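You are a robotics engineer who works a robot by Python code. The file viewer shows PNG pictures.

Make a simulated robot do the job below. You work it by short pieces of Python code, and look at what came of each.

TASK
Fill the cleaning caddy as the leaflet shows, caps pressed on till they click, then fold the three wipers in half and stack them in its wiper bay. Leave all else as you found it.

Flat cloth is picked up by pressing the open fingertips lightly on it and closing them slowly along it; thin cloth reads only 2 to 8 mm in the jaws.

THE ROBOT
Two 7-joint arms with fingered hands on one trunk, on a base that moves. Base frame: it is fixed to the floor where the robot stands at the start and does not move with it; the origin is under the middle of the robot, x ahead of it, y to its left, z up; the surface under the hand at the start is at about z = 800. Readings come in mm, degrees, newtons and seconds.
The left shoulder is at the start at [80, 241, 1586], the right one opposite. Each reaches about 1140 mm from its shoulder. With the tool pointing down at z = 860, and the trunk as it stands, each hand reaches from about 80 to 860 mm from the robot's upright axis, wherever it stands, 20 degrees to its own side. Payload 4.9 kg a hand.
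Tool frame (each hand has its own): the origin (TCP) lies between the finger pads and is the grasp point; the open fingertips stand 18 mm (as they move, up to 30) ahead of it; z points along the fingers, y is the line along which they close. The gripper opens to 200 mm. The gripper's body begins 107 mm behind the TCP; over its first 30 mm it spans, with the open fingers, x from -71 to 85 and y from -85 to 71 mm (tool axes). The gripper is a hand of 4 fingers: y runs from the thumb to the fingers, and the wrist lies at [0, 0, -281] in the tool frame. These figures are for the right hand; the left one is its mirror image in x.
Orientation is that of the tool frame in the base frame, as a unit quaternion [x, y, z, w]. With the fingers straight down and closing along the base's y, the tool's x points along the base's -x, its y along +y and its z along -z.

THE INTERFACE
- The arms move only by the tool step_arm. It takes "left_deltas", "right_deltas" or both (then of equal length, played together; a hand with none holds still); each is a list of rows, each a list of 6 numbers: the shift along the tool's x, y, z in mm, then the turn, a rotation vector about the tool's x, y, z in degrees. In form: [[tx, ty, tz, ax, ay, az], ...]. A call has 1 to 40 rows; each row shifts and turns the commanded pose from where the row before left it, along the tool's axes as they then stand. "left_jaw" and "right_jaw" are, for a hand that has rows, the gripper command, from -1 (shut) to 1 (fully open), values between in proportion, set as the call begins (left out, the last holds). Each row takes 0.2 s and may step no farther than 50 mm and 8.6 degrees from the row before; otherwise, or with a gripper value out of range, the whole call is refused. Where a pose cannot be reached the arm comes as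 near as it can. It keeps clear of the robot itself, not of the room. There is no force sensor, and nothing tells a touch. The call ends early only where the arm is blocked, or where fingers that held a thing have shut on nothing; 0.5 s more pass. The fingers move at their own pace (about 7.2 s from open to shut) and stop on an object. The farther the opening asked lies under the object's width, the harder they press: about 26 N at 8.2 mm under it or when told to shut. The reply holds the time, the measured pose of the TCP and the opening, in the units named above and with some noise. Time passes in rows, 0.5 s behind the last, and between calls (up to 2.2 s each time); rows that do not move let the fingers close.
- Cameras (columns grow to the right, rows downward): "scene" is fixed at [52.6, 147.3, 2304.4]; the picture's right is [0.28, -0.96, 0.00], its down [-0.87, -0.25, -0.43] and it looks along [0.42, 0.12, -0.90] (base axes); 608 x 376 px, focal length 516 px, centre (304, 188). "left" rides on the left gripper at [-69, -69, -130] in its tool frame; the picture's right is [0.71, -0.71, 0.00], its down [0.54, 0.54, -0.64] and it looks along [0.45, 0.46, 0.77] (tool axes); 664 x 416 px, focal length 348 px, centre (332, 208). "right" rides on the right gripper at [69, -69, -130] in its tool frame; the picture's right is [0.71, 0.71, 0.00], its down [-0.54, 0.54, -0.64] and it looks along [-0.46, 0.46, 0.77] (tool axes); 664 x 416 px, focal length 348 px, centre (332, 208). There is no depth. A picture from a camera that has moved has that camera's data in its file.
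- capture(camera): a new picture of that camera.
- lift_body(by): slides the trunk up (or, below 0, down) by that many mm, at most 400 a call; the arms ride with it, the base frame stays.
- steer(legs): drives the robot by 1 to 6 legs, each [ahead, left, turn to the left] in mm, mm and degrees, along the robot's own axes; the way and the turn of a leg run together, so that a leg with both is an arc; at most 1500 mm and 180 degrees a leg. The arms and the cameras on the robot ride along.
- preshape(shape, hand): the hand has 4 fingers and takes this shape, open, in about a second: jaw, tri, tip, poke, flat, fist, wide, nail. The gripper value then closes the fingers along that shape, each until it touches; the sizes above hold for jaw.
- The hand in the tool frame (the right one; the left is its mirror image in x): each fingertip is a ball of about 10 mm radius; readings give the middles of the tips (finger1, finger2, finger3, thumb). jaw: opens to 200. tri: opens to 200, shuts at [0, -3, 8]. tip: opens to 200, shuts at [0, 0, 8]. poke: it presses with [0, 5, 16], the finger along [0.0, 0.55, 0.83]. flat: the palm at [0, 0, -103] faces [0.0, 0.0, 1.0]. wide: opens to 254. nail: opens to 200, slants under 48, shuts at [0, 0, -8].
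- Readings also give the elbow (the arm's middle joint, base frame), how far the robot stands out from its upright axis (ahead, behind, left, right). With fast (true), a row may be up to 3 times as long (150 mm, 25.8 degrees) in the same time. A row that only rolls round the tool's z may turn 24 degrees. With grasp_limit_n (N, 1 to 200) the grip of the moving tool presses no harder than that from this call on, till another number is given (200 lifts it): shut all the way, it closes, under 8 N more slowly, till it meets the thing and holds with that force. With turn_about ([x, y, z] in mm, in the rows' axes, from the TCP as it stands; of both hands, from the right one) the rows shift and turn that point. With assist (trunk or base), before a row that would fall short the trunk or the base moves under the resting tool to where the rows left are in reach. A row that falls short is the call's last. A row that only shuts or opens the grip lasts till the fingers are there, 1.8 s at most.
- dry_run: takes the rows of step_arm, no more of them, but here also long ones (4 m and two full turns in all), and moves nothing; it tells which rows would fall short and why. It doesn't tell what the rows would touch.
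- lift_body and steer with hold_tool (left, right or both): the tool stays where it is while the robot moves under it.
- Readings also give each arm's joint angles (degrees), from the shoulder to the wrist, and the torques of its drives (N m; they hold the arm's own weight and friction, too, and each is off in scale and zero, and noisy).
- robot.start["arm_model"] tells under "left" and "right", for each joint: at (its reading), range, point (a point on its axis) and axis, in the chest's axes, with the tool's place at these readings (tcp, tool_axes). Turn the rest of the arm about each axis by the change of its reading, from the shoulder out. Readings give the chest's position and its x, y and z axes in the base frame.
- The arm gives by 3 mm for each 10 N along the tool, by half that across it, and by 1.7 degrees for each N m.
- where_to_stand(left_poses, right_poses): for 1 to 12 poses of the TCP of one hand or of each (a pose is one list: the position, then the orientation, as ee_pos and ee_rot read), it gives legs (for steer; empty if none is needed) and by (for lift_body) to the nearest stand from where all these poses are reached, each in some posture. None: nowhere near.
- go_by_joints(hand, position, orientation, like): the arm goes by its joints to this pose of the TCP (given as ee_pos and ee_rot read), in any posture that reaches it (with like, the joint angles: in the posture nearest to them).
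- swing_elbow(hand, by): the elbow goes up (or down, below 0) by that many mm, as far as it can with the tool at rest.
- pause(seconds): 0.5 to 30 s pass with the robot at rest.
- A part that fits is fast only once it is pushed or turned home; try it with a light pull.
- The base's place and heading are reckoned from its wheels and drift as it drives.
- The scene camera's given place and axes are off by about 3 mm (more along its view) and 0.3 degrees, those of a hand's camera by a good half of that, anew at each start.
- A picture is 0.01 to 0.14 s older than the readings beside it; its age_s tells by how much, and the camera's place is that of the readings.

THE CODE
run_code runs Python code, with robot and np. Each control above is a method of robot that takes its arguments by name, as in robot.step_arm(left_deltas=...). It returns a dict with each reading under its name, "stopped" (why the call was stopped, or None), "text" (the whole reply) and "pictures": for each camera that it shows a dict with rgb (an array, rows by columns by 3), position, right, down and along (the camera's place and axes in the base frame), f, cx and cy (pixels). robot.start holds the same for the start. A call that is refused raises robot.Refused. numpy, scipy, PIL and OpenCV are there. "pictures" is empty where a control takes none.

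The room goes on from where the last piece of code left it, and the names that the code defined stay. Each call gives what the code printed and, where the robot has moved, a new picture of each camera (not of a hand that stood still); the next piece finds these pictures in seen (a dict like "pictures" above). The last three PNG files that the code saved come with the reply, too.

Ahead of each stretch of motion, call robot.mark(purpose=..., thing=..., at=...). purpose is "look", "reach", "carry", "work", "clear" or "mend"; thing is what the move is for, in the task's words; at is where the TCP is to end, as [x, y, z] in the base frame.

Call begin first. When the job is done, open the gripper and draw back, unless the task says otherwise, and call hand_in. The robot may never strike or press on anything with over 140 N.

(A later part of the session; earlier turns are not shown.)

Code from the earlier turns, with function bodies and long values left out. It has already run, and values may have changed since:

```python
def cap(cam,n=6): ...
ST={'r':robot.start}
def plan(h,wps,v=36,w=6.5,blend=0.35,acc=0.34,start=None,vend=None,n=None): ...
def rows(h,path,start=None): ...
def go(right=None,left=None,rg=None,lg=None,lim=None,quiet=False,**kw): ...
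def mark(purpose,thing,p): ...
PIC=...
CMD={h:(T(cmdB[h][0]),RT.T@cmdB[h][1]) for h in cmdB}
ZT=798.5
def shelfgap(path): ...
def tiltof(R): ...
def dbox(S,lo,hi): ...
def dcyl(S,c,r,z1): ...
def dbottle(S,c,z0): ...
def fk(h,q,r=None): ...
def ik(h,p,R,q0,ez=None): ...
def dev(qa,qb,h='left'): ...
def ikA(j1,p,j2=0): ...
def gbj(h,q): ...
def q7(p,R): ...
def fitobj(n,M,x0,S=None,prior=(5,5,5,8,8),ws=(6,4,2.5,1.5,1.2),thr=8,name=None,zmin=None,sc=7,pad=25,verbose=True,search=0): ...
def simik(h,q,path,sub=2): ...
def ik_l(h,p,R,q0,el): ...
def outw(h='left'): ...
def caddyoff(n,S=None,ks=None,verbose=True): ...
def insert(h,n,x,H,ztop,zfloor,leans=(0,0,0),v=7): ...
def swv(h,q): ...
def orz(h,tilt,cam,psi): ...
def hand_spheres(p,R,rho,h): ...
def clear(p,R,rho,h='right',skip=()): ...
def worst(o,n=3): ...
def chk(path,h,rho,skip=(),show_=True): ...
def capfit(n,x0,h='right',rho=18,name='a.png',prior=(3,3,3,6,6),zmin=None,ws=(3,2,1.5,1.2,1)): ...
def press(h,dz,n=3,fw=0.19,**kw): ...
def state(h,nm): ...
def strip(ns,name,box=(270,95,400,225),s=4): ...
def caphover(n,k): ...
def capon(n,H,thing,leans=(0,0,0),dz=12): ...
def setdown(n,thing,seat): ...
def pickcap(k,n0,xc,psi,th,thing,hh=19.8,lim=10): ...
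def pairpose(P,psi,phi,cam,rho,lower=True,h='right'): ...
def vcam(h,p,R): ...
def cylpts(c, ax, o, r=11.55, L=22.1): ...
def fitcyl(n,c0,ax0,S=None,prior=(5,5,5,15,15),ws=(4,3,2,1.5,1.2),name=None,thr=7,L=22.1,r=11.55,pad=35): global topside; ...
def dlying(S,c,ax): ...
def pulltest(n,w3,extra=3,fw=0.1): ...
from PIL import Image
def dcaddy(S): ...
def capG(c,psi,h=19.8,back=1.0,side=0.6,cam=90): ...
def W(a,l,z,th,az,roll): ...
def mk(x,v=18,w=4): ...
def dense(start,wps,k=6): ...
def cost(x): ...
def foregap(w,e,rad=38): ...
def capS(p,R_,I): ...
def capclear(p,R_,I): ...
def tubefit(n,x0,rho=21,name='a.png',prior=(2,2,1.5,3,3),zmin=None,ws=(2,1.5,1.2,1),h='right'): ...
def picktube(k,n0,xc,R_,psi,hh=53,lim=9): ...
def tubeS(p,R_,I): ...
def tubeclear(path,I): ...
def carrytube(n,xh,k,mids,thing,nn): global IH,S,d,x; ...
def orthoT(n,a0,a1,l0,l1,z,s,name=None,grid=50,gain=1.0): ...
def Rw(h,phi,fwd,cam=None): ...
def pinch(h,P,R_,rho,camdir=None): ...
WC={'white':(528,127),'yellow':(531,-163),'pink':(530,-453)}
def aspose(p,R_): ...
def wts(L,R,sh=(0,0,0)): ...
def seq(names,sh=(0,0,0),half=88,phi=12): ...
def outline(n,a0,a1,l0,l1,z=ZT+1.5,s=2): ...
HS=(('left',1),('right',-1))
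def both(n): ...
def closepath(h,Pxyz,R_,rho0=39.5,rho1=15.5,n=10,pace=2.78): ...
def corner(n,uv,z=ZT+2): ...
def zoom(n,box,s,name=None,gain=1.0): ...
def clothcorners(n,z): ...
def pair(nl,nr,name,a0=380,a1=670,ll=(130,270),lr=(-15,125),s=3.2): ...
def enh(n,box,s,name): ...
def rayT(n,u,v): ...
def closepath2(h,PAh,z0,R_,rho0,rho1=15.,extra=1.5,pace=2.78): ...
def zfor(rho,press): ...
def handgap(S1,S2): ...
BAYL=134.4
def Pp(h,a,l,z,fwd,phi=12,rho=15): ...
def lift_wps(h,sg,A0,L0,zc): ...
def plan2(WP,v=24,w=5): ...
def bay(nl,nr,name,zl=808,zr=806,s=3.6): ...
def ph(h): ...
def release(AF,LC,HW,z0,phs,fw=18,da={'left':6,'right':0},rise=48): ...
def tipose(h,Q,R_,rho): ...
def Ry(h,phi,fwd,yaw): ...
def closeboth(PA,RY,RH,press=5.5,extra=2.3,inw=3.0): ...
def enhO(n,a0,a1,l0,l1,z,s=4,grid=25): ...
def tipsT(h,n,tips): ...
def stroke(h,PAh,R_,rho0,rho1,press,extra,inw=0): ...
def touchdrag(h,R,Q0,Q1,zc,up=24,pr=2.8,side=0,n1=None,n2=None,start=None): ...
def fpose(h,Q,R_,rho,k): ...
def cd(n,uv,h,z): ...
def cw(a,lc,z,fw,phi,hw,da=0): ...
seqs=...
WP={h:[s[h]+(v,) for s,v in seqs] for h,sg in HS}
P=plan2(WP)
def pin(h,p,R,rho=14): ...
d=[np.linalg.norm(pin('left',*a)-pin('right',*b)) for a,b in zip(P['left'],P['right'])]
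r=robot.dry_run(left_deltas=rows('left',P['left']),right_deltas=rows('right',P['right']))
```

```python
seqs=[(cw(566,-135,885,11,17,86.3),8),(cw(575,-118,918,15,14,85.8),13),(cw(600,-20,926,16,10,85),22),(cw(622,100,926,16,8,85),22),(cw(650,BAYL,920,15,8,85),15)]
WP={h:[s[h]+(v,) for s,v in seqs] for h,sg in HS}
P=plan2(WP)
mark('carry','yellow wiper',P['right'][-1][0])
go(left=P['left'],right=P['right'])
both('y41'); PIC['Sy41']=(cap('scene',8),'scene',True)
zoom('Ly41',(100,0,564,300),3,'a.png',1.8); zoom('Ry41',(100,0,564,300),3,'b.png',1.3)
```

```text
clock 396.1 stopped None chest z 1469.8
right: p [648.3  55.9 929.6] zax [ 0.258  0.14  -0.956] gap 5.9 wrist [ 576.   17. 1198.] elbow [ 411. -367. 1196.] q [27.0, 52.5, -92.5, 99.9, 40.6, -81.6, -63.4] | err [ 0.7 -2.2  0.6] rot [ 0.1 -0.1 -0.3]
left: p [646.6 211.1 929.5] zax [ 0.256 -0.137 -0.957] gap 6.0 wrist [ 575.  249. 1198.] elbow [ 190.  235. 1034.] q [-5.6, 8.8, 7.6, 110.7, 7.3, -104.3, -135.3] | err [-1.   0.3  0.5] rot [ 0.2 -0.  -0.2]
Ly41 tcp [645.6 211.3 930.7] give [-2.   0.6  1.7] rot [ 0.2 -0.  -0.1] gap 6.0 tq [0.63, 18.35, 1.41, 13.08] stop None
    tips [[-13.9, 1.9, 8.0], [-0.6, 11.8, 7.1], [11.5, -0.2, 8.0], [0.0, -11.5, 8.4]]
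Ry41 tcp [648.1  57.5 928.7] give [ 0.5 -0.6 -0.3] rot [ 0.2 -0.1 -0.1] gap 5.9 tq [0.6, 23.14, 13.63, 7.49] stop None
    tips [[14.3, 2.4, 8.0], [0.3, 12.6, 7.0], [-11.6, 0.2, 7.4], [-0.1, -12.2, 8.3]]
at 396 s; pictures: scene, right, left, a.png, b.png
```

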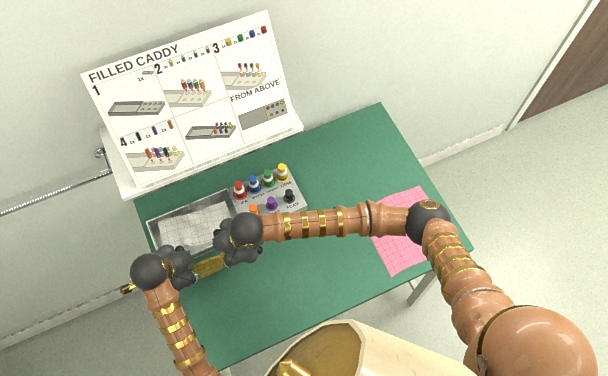

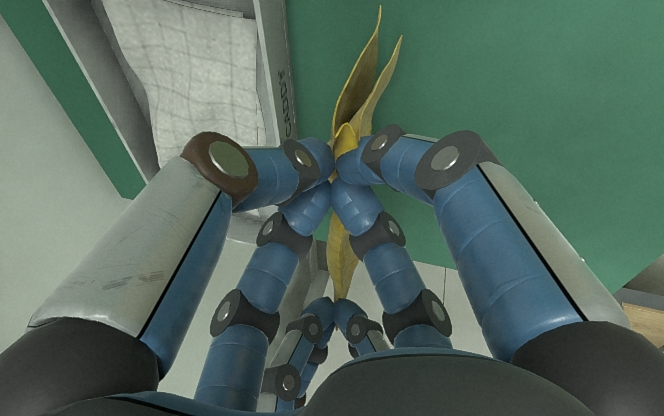

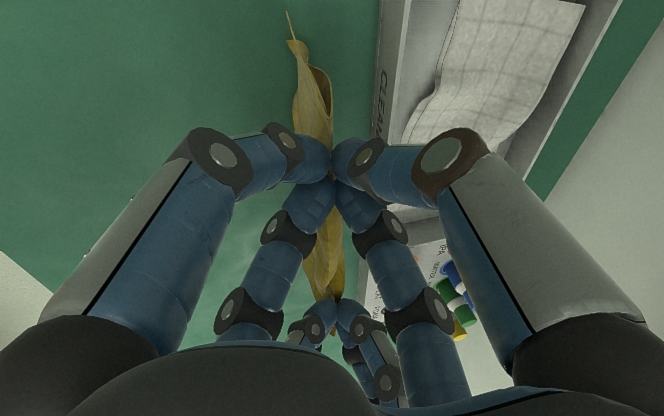

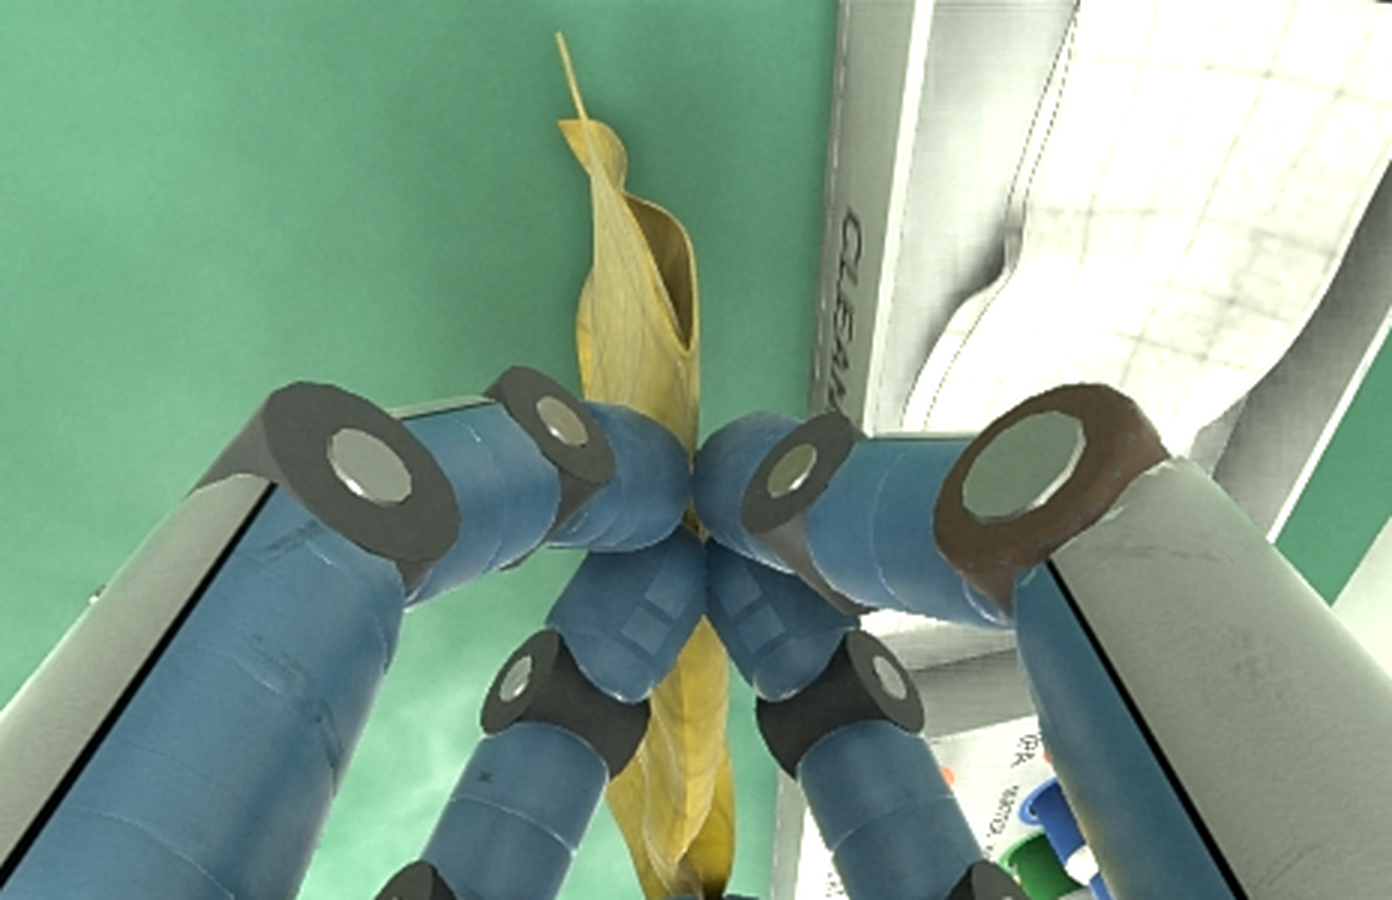

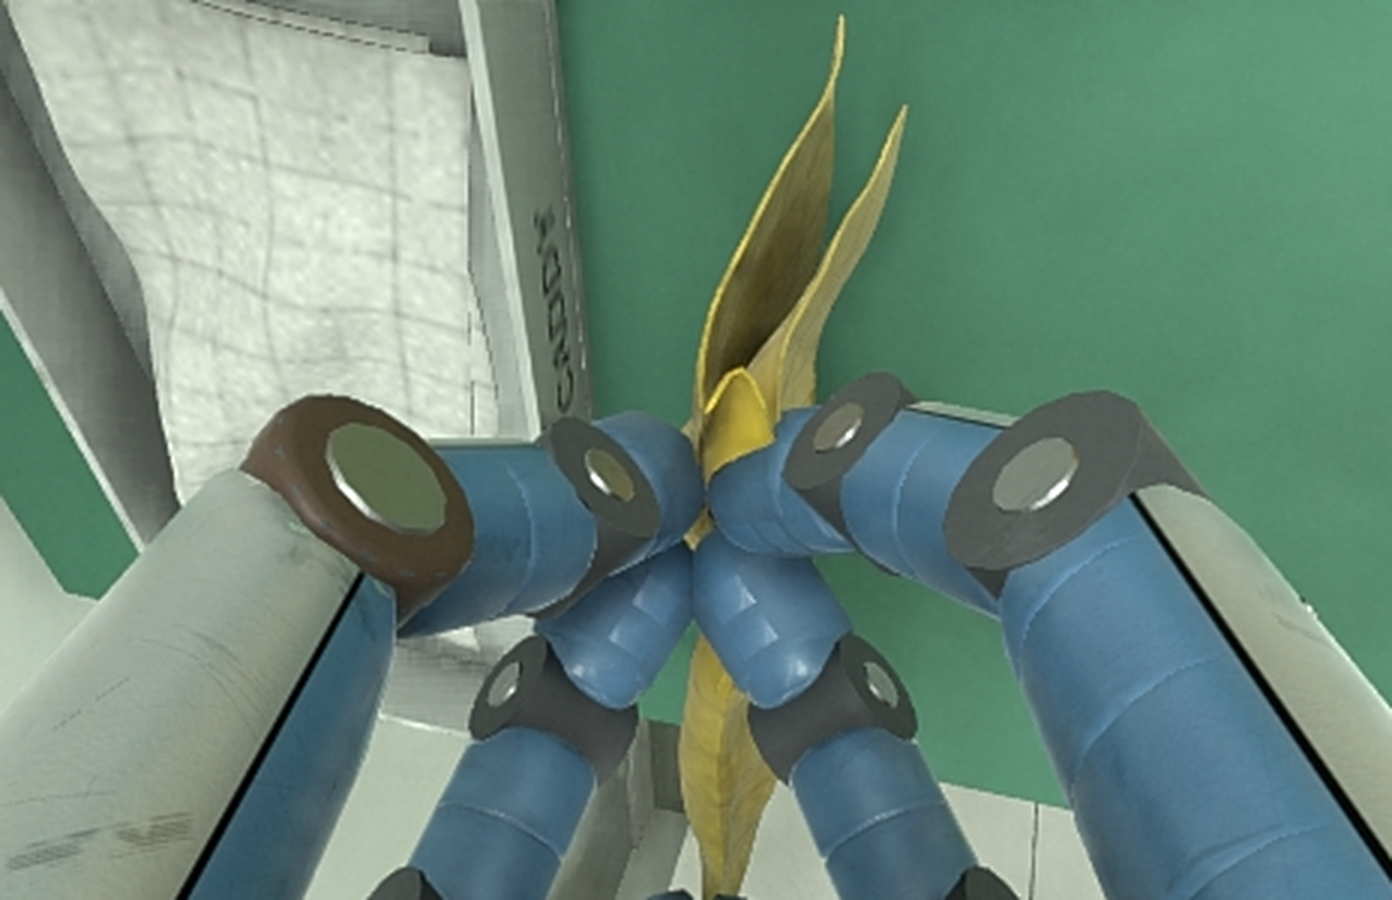

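```python
AF={'left':830,'right':819}
seqs=[(cw(678,BAYL,900,15,8,85),14),(cw(716,BAYL,872,15,8,85,1),14),(cw(762,BAYL,858,16,8,85,3),13),(cw(796,BAYL,843,18,8,85,4.5),10),(cw(824.5,BAYL,830,19,8,84.5,5.5),7)]
WP={h:[s[h]+(v,) for s,v in seqs] for h,sg in HS}
P=plan2(WP)
for h,sg in HS: chk(P[h],h,14)
r=robot.dry_run(left_deltas=rows('left',P['left']),right_deltas=rows('right',P['right'])); print(r['text'][:60])
if r['text'].startswith('every row'):
    mark('carry','yellow wiper',P['right'][-1][0])
    go(left=P['left'],right=P['right'])
    both('y42'); PIC['Sy42']=(cap('scene',8),'scene',True)
    bay('Ly42','Ry42','a.png',zl=812,zr=810)
```

```text
21 rows; least clearances [('caddy', 7.9, 20), ('table', 18.3, 20), ('shelf', 33.0, 19), ('wall', 128.4, 20), ('hR', 177.6, 20), ('tO', 190.5, 19)]
21 rows; least clearances [('caddy', 7.9, 20), ('hR', 13.1, 20), ('table', 18.3, 20), ('tO', 24.1, 20), ('shelf', 40.0, 19), ('hB', 60.9, 20)]
every row is in reach
left fingertips at the last pose, as n
clock 401.1 stopped None chest z 1470.3
right: p [816.2  56.5 839.6] zax [ 0.321  0.144 -0.936] gap 5.9 wrist [ 726.   16. 1103.] elbow [ 448. -276. 1217.] q [11.6, 55.1, -85.4, 61.5, 45.6, -59.5, -80.1] | err [ 0.2 -2.1  0.8] rot [ 0.3  0.1 -0.1]
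left: p [825.9 209.7 839.2] zax [ 0.322 -0.137 -0.937] gap 6.0 wrist [ 735.  248. 1102.] elbow [ 316.  225. 1088.] q [-5.1, 26.4, 9.3, 72.2, 5.1, -79.6, -140.1] | err [-1.  -0.5  0.4] rot [ 0.1  0.  -0. ]
Ly42 tcp [825.1 210.1 840.2] give [-1.9 -0.1  1.4] rot [0.1 0.  0.1] gap 6.0 tq [0.89, 28.98, 0.49, 13.93] stop None
    tips [[-13.9, 1.9, 8.0], [-0.6, 11.8, 7.1], [11.5, -0.2, 8.0], [-0.4, -11.7, 8.0]]
Ry42 tcp [816.6  57.9 838.7] give [ 0.7 -0.7 -0.1] rot [0.4 0.2 0. ] gap 5.9 tq [0.05, 32.45, 12.72, 5.85] stop None
    tips [[14.3, 2.4, 8.0], [0.1, 11.2, 6.6], [-11.6, 0.2, 7.4], [-0.1, -12.2, 8.3]]
at 401 s; pictures: scene, right, left, a.png
```

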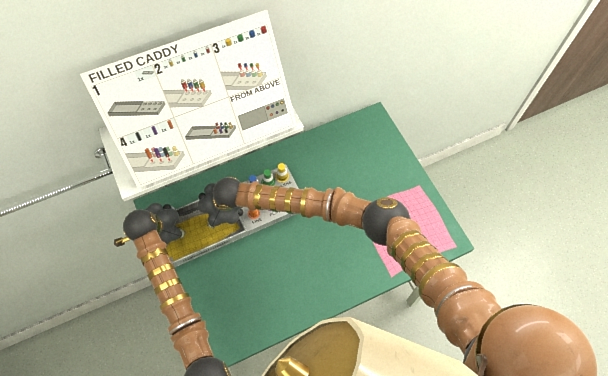

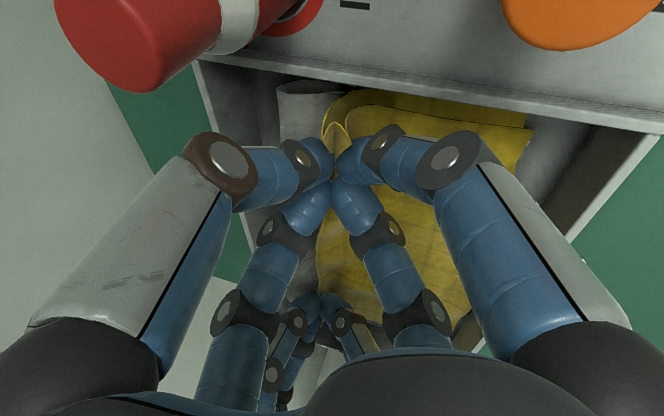

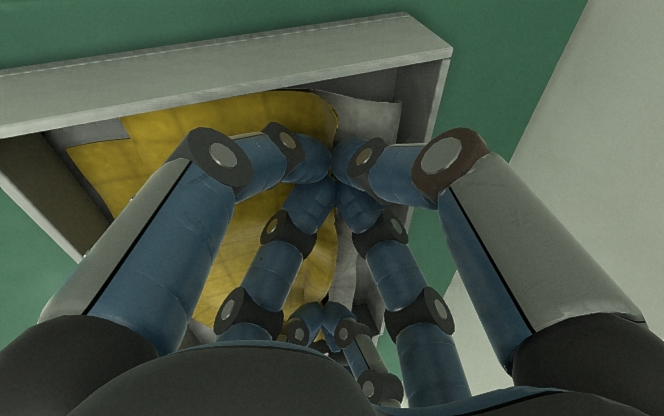

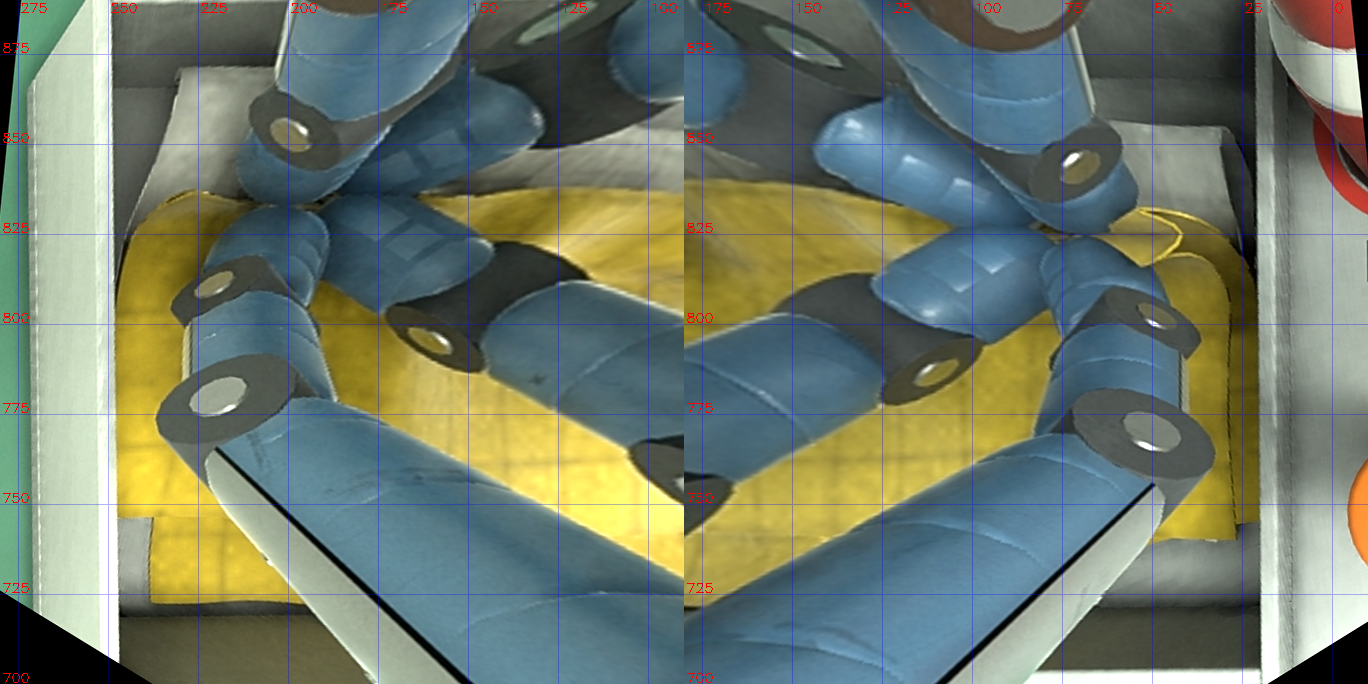

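```python
def release2(AF,HW,z0,phs,fw=19,da={'left':6,'right':3},rise=42,rho1=23,back=6):
    P={}
    for h,sg in HS:
        P[h]=[Pp(h,AF[h]+da[h]*(i+1)/4,BAYL+sg*HW,z0+0.6*(i+1),fw,phs[h],rho=min(rho1,14+2.8*(i+1))) for i in range(4)]
        P[h]+=plan(h,[Pp(h,AF[h]+da[h]+2,BAYL+sg*HW,z0+rise*0.45,fw+2,phs[h],rho=rho1)+(8,),Pp(h,AF[h]+da[h]-back,BAYL+sg*HW,z0+rise,fw+3,phs[h],rho=rho1)+(10,)],start=P[h][-1],n=6)
    return P
P=release2(AF,84.5,830,{'left':8,'right':8})
for h,sg in HS: chk(P[h],h,23)
mark('clear','yellow wiper',P['right'][-1][0])
go(left=P['left'],right=P['right'],lg=26,rg=26)
both('y43'); PIC['Sy43']=(cap('scene',8),'scene',True)
bay('Ly43','Ry43','a.png',zl=812,zr=810)
zoom('Ly43',(40,0,560,340),2,'b.png',1.8); zoom('Ry43',(120,0,640,340),2,'c.png',1.5)
```

```text
10 rows; least clearances [('caddy', 5.3, 0), ('table', 16.2, 0), ('shelf', 22.0, 6), ('wall', 119.2, 3), ('hR', 169.7, 3), ('tO', 180.8, 3)]
10 rows; least clearances [('caddy', 5.3, 0), ('hR', 12.3, 0), ('table', 16.2, 0), ('tO', 23.6, 0), ('shelf', 33.0, 6), ('hB', 60.0, 0)]
clock 403.4 stopped None chest z 1469.6
right: p [812.8  62.4 882.1] zax [ 0.367  0.142 -0.919] gap 25.6 wrist [ 710.   22. 1140.] elbow [ 450. -296. 1222.] q [14.5, 56.0, -85.8, 70.0, 41.6, -63.5, -75.6] | err [ 0.6 -2.5  0.7] rot [ 0.3  0.3 -0.2]
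left: p [824.7 204.1 881.6] zax [ 0.367 -0.136 -0.92 ] gap 25.7 wrist [ 721.  242. 1140.] elbow [ 306.  220. 1081.] q [-7.0, 24.9, 10.7, 79.8, 4.6, -82.8, -139.6] | err [-1.5  0.2  0.2] rot [ 0.2  0.2 -0.1]
Ly43 tcp [823.8 204.6 882.4] give [-2.4  0.7  1. ] rot [0.2 0.2 0.1] gap 25.7 tq [1.39, 27.58, 0.99, 14.03] stop None
    tips [[-23.1, -0.3, 7.8], [0.3, 22.9, 7.7], [23.4, 0.3, 8.4], [-0.8, -22.1, 8.5]]
Ry43 tcp [812.8  64.1 881.2] give [ 0.7 -0.8 -0.2] rot [ 0.3  0.2 -0.1] gap 25.6 tq [0.07, 30.79, 13.04, 6.1] stop None
    tips [[23.3, 0.5, 7.5], [-0.5, 22.4, 7.8], [-22.1, -0.2, 8.9], [-0.7, -23.3, 8.1]]
at 403 s; pictures: scene, right, left, a.png, b.png, c.png
```

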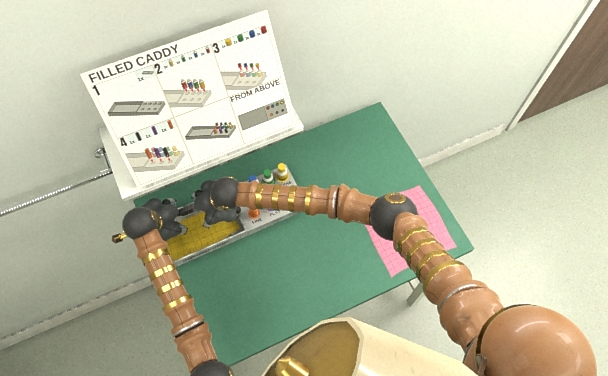

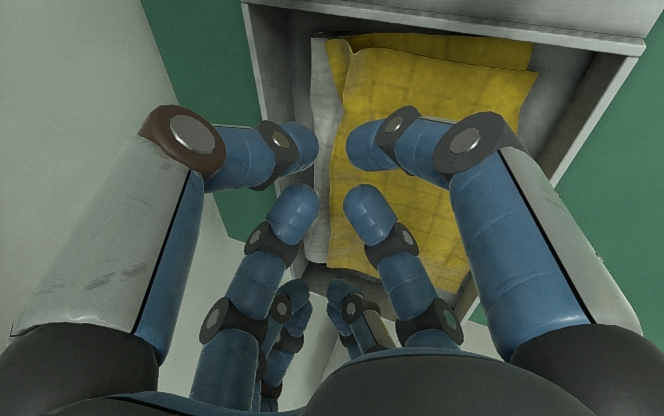

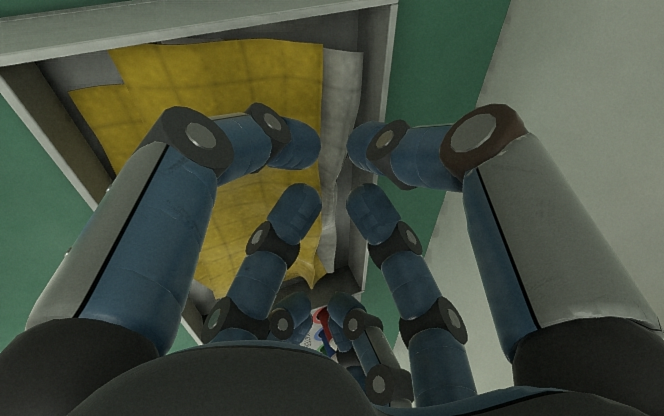

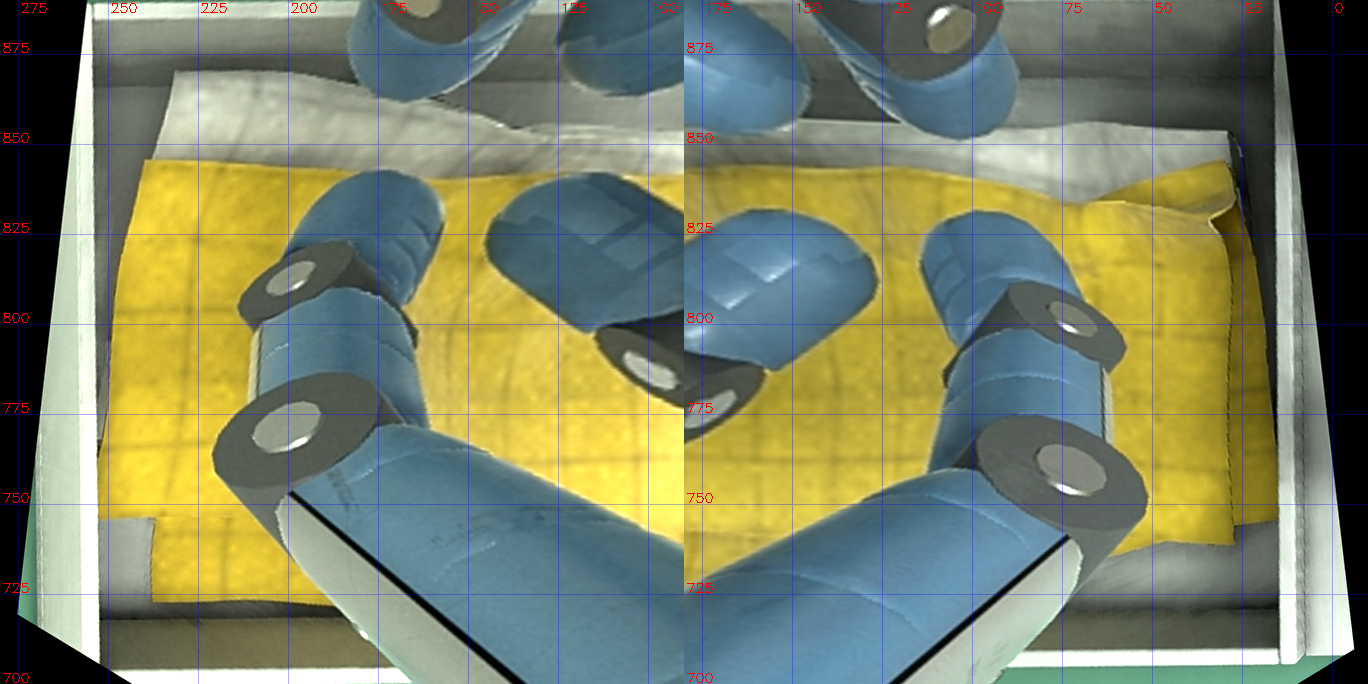

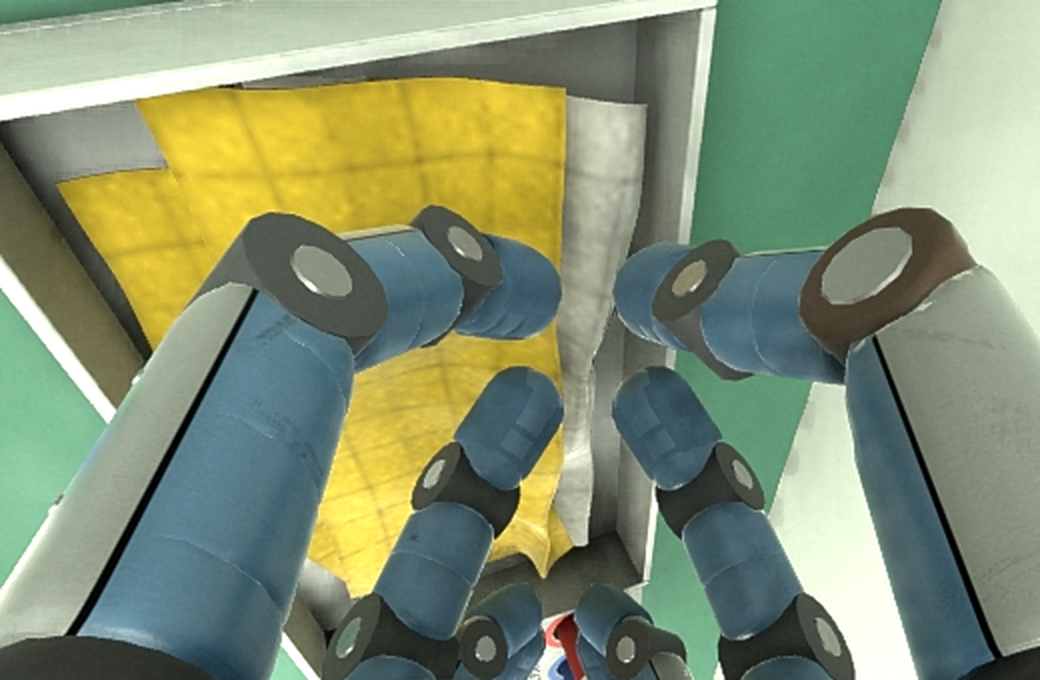

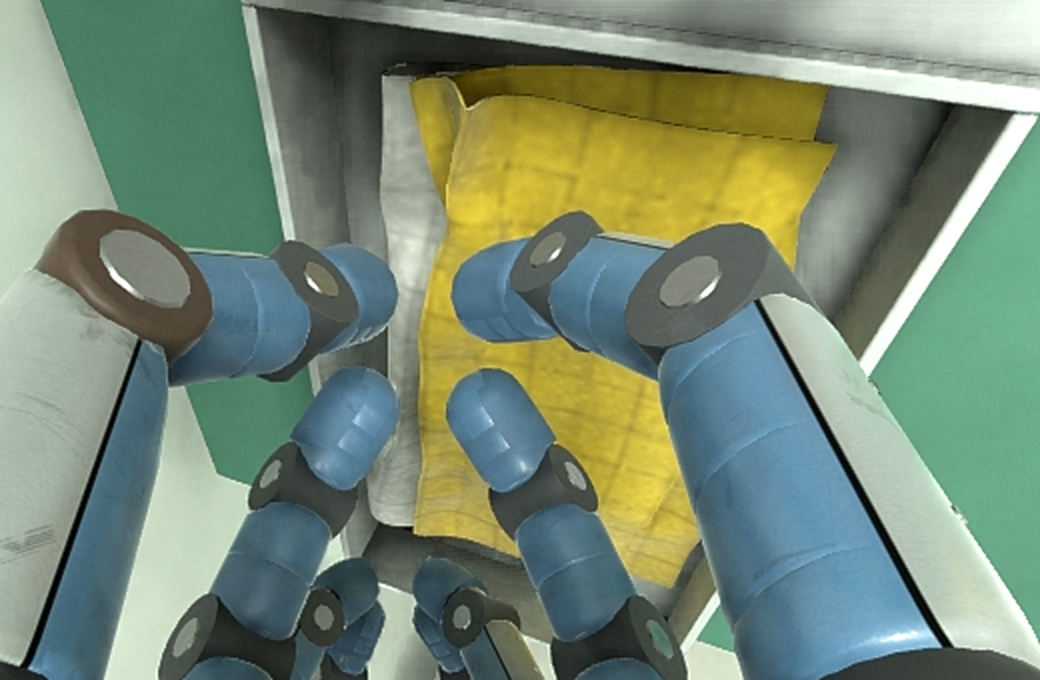

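```python
Rf=Ry('left',8,17,0)
d=plan('left',[tipose('left',(803,219,840),Rf,14)+(12,),tipose('left',(802,220,819),Rf,14)+(6,)],n=8)
g=plan('left',[tipose('left',(780,212,819),Rf,14)+(4,)],start=d[-1])
chk(d,'left',18); chk(g,'left',14)
mark('work','yellow wiper',d[-1][0])
go(left=d,lg=8,quiet=True)
state('left','Ly44'); print(tipsT('left','Ly44',ST['r']['left_fingertips']).round(1))
```

```text
8 rows; least clearances [('caddy', 1.0, 7), ('table', 9.3, 7), ('shelf', 23.0, 0), ('wall', 131.6, 0), ('hR', 175.7, 7), ('tO', 186.6, 0)]
8 rows; least clearances [('caddy', 3.3, 0), ('table', 10.5, 4), ('shelf', 43.0, 0), ('wall', 145.8, 0), ('hR', 171.4, 7), ('tO', 185.8, 7)]
Ly44 tcp [806.4 211.8 832.6] give [-2.4  0.5  1.8] rot [-0.  -0.1  0.1] gap 8.3 tq [1.28, 27.3, 0.24, 14.07] stop None
[[799.2 220.4 820.5]
 [798.4 200.8 823.3]
 [817.8 200.3 828.9]
 [818.9 220.8 826.1]]
at 405 s; pictures: scene, left
```

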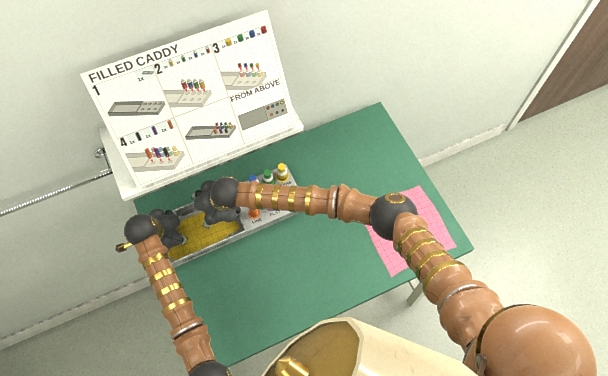

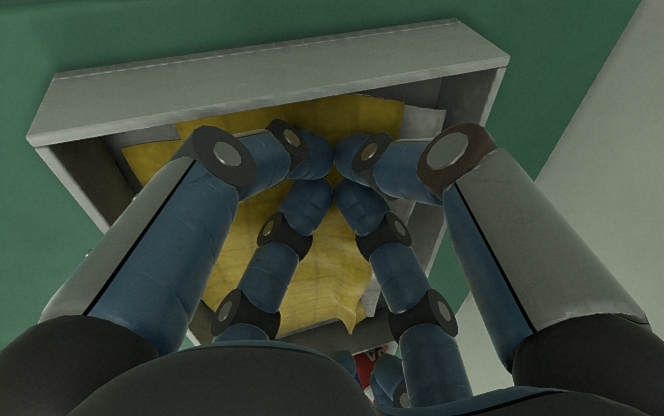

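```python
g=[tipose('left',(802,219.5,817),Rf,14)]; g+=plan('left',[tipose('left',(780,211,817),Rf,14)+(4,)],start=g[-1])
mark('work','yellow wiper',g[-1][0])
go(left=g,quiet=True)
both('y45'); print(tipsT('left','Ly45',ST['r']['left_fingertips']).round(1))
bay('Ly45','Ry45','a.png',zl=810,zr=810)
```

```text
Ly45 tcp [784.5 203.2 830.7] give [-2.2  0.9  1.9] rot [ 0.  -0.2  0.1] gap 7.2 tq [0.29, 23.73, 0.83, 12.88] stop None
    tips [[-13.0, 0.2, 8.1], [-0.3, 14.4, 8.0], [14.3, 0.5, 8.4], [-0.4, -14.3, 9.1]]
Ry45 tcp [812.6  64.5 880.9] give [ 0.4 -0.4 -0.5] rot [ 0.3  0.3 -0. ] gap 25.6 tq [0.71, 31.07, 12.9, 6.14] stop None
    tips [[23.3, 0.5, 7.5], [-0.5, 22.4, 7.8], [-22.1, -0.2, 8.9], [-0.7, -23.3, 8.1]]
[[778.4 211.  819.1]
 [776.6 192.2 821.4]
 [795.9 191.6 827. ]
 [797.  212.2 823.6]]
at 407 s; pictures: scene, left, a.png
```

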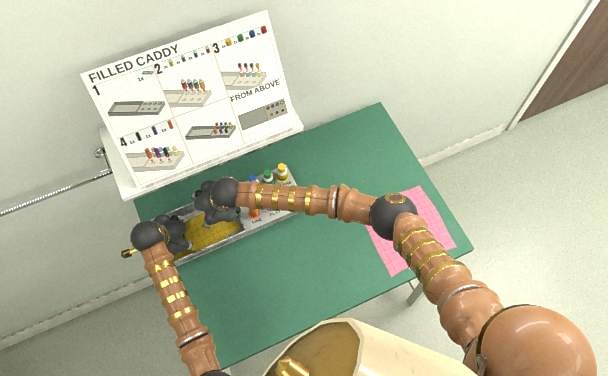

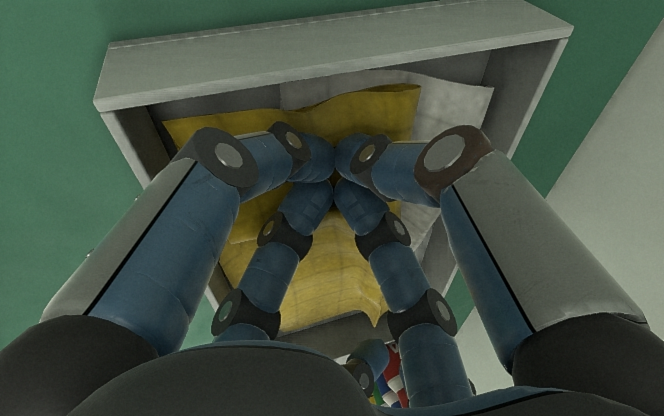

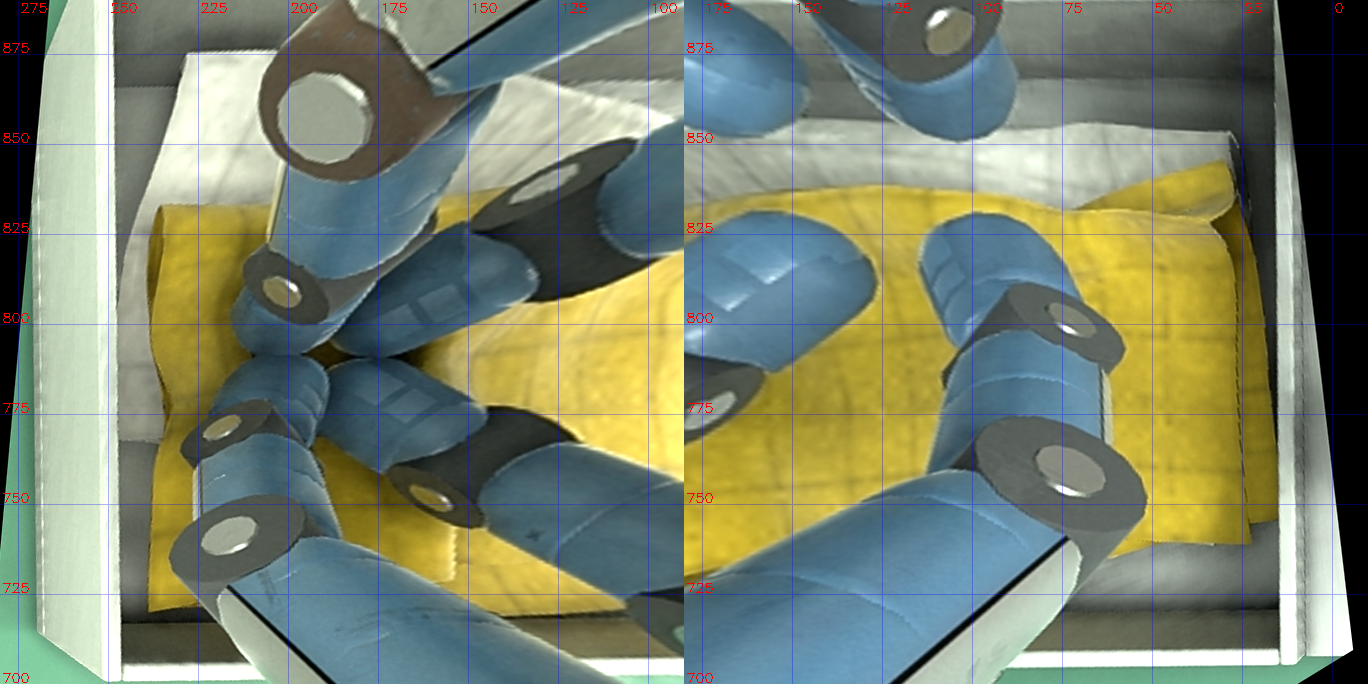

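```python
zoom('Ly45',(130,60,450,270),4,'a.png',2.2); PIC['Sy45']=(cap('scene',8),'scene',True)
Image.fromarray(orthoT('Sy45',680,900,-30,290,812,4,gain=1.3,grid=25)).save('b.png')
```

```text
at 407 s; pictures: a.png, b.png
```

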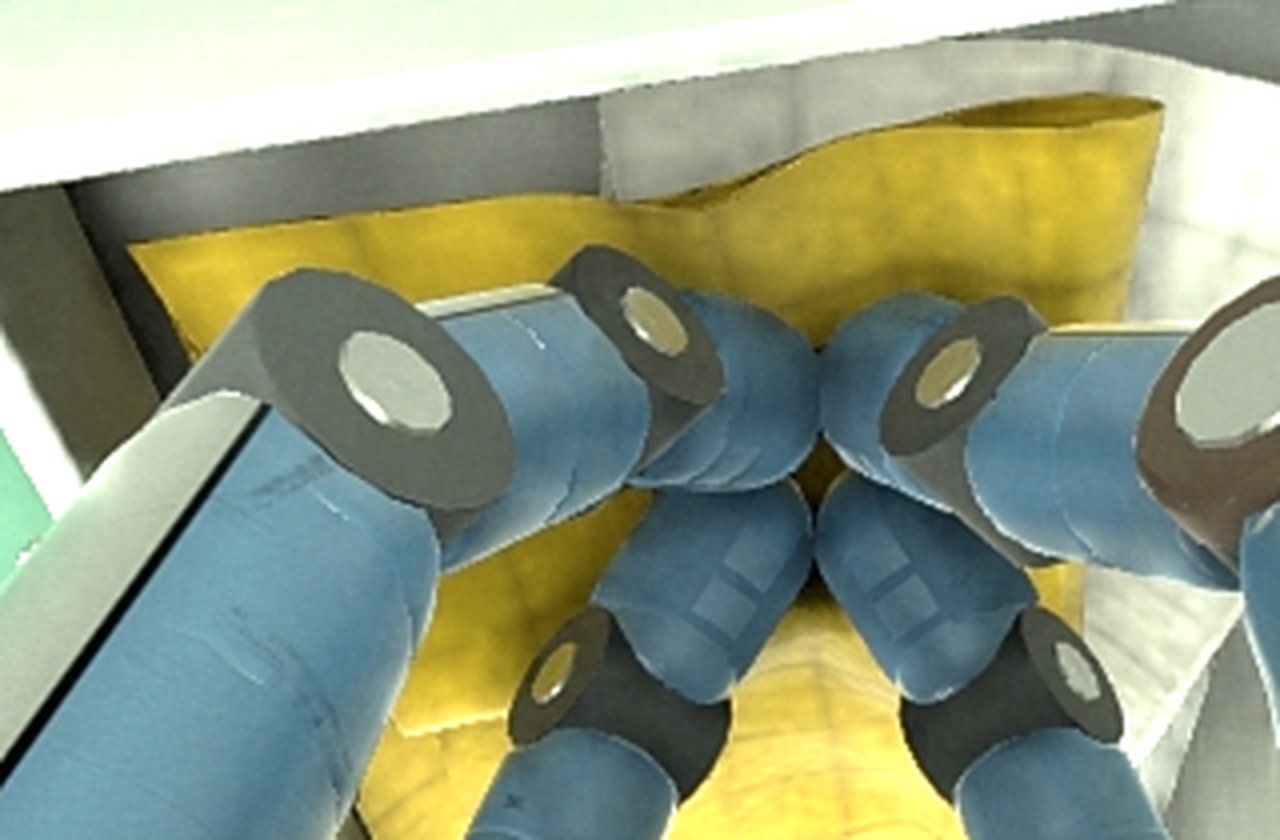

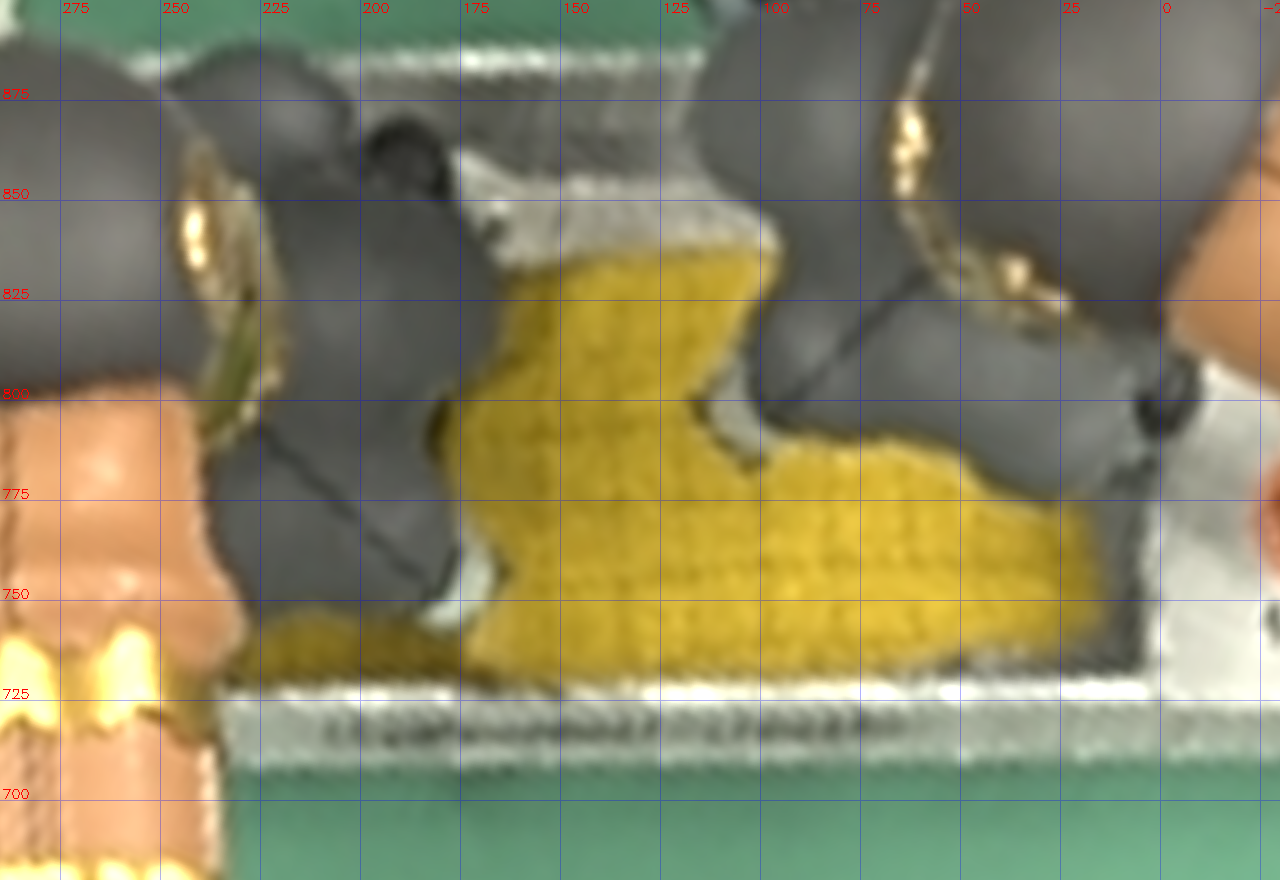

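```python
pl,Rl=CMD['left']; pr_,Rr=CMD['right']
WP={'left':[(pl+np.array([0,0,16]),Rl,8),(pl+np.array([-8,0,52]),Rl,14),Pp('left',720,BAYL+80,905,16,10,14)+(22,)],
    'right':[(pr_+np.array([-10,0,3]),Rr,8),(pr_+np.array([-40,0,14]),Rr,14),Pp('right',720,BAYL-90,905,16,10,23)+(22,)]}
P=plan2(WP)
chk(P['left'],'left',14); chk(P['right'],'right',23)
print(min(handgap(hand_spheres(*a,14,'left'),hand_spheres(*b,23,'right')) for a,b in zip(P['left'],P['right'])))
mark('clear','yellow wiper',P['right'][-1][0])
go(left=P['left'],right=P['right'],quiet=True)
both('y46'); PIC['Sy46']=(cap('scene',8),'scene',True)
bay('Ly46','Ry46','a.png',zl=810,zr=810)
Image.fromarray(orthoT('Sy32',380,700,-620,-300,ZT+2,3,gain=0.9)).save('b.png')
```

```text
10 rows; least clearances [('caddy', 10.2, 0), ('table', 10.7, 0), ('shelf', 45.0, 4), ('wall', 166.8, 0), ('hR', 170.5, 0), ('tO', 184.8, 0)]
10 rows; least clearances [('hR', 33.6, 0), ('caddy', 34.8, 0), ('tO', 37.5, 0), ('shelf', 38.0, 0), ('table', 57.9, 0), ('hB', 75.7, 0)]
39.84244866419415
Ly46 tcp [714.5 206.3 915.3] give [-2.9  0.3  1.1] rot [ 0.2 -0.3 -0. ] gap 7.0 tq [1.31, 22.44, 1.5, 13.09] stop None
    tips [[-14.9, -0.2, 9.1], [-0.3, 14.4, 8.0], [14.3, 0.5, 8.4], [-0.4, -14.3, 9.1]]
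Ry46 tcp [717.   58.5 915.5] give [-0.  -0.5  0.2] rot [0.1 0.1 0. ] gap 25.6 tq [0.13, 26.9, 14.07, 6.76] stop None
    tips [[23.3, 0.5, 7.5], [-0.5, 22.4, 7.8], [-22.1, -0.2, 8.9], [-0.7, -23.3, 8.1]]
at 410 s; pictures: scene, right, left, a.png, b.png
```

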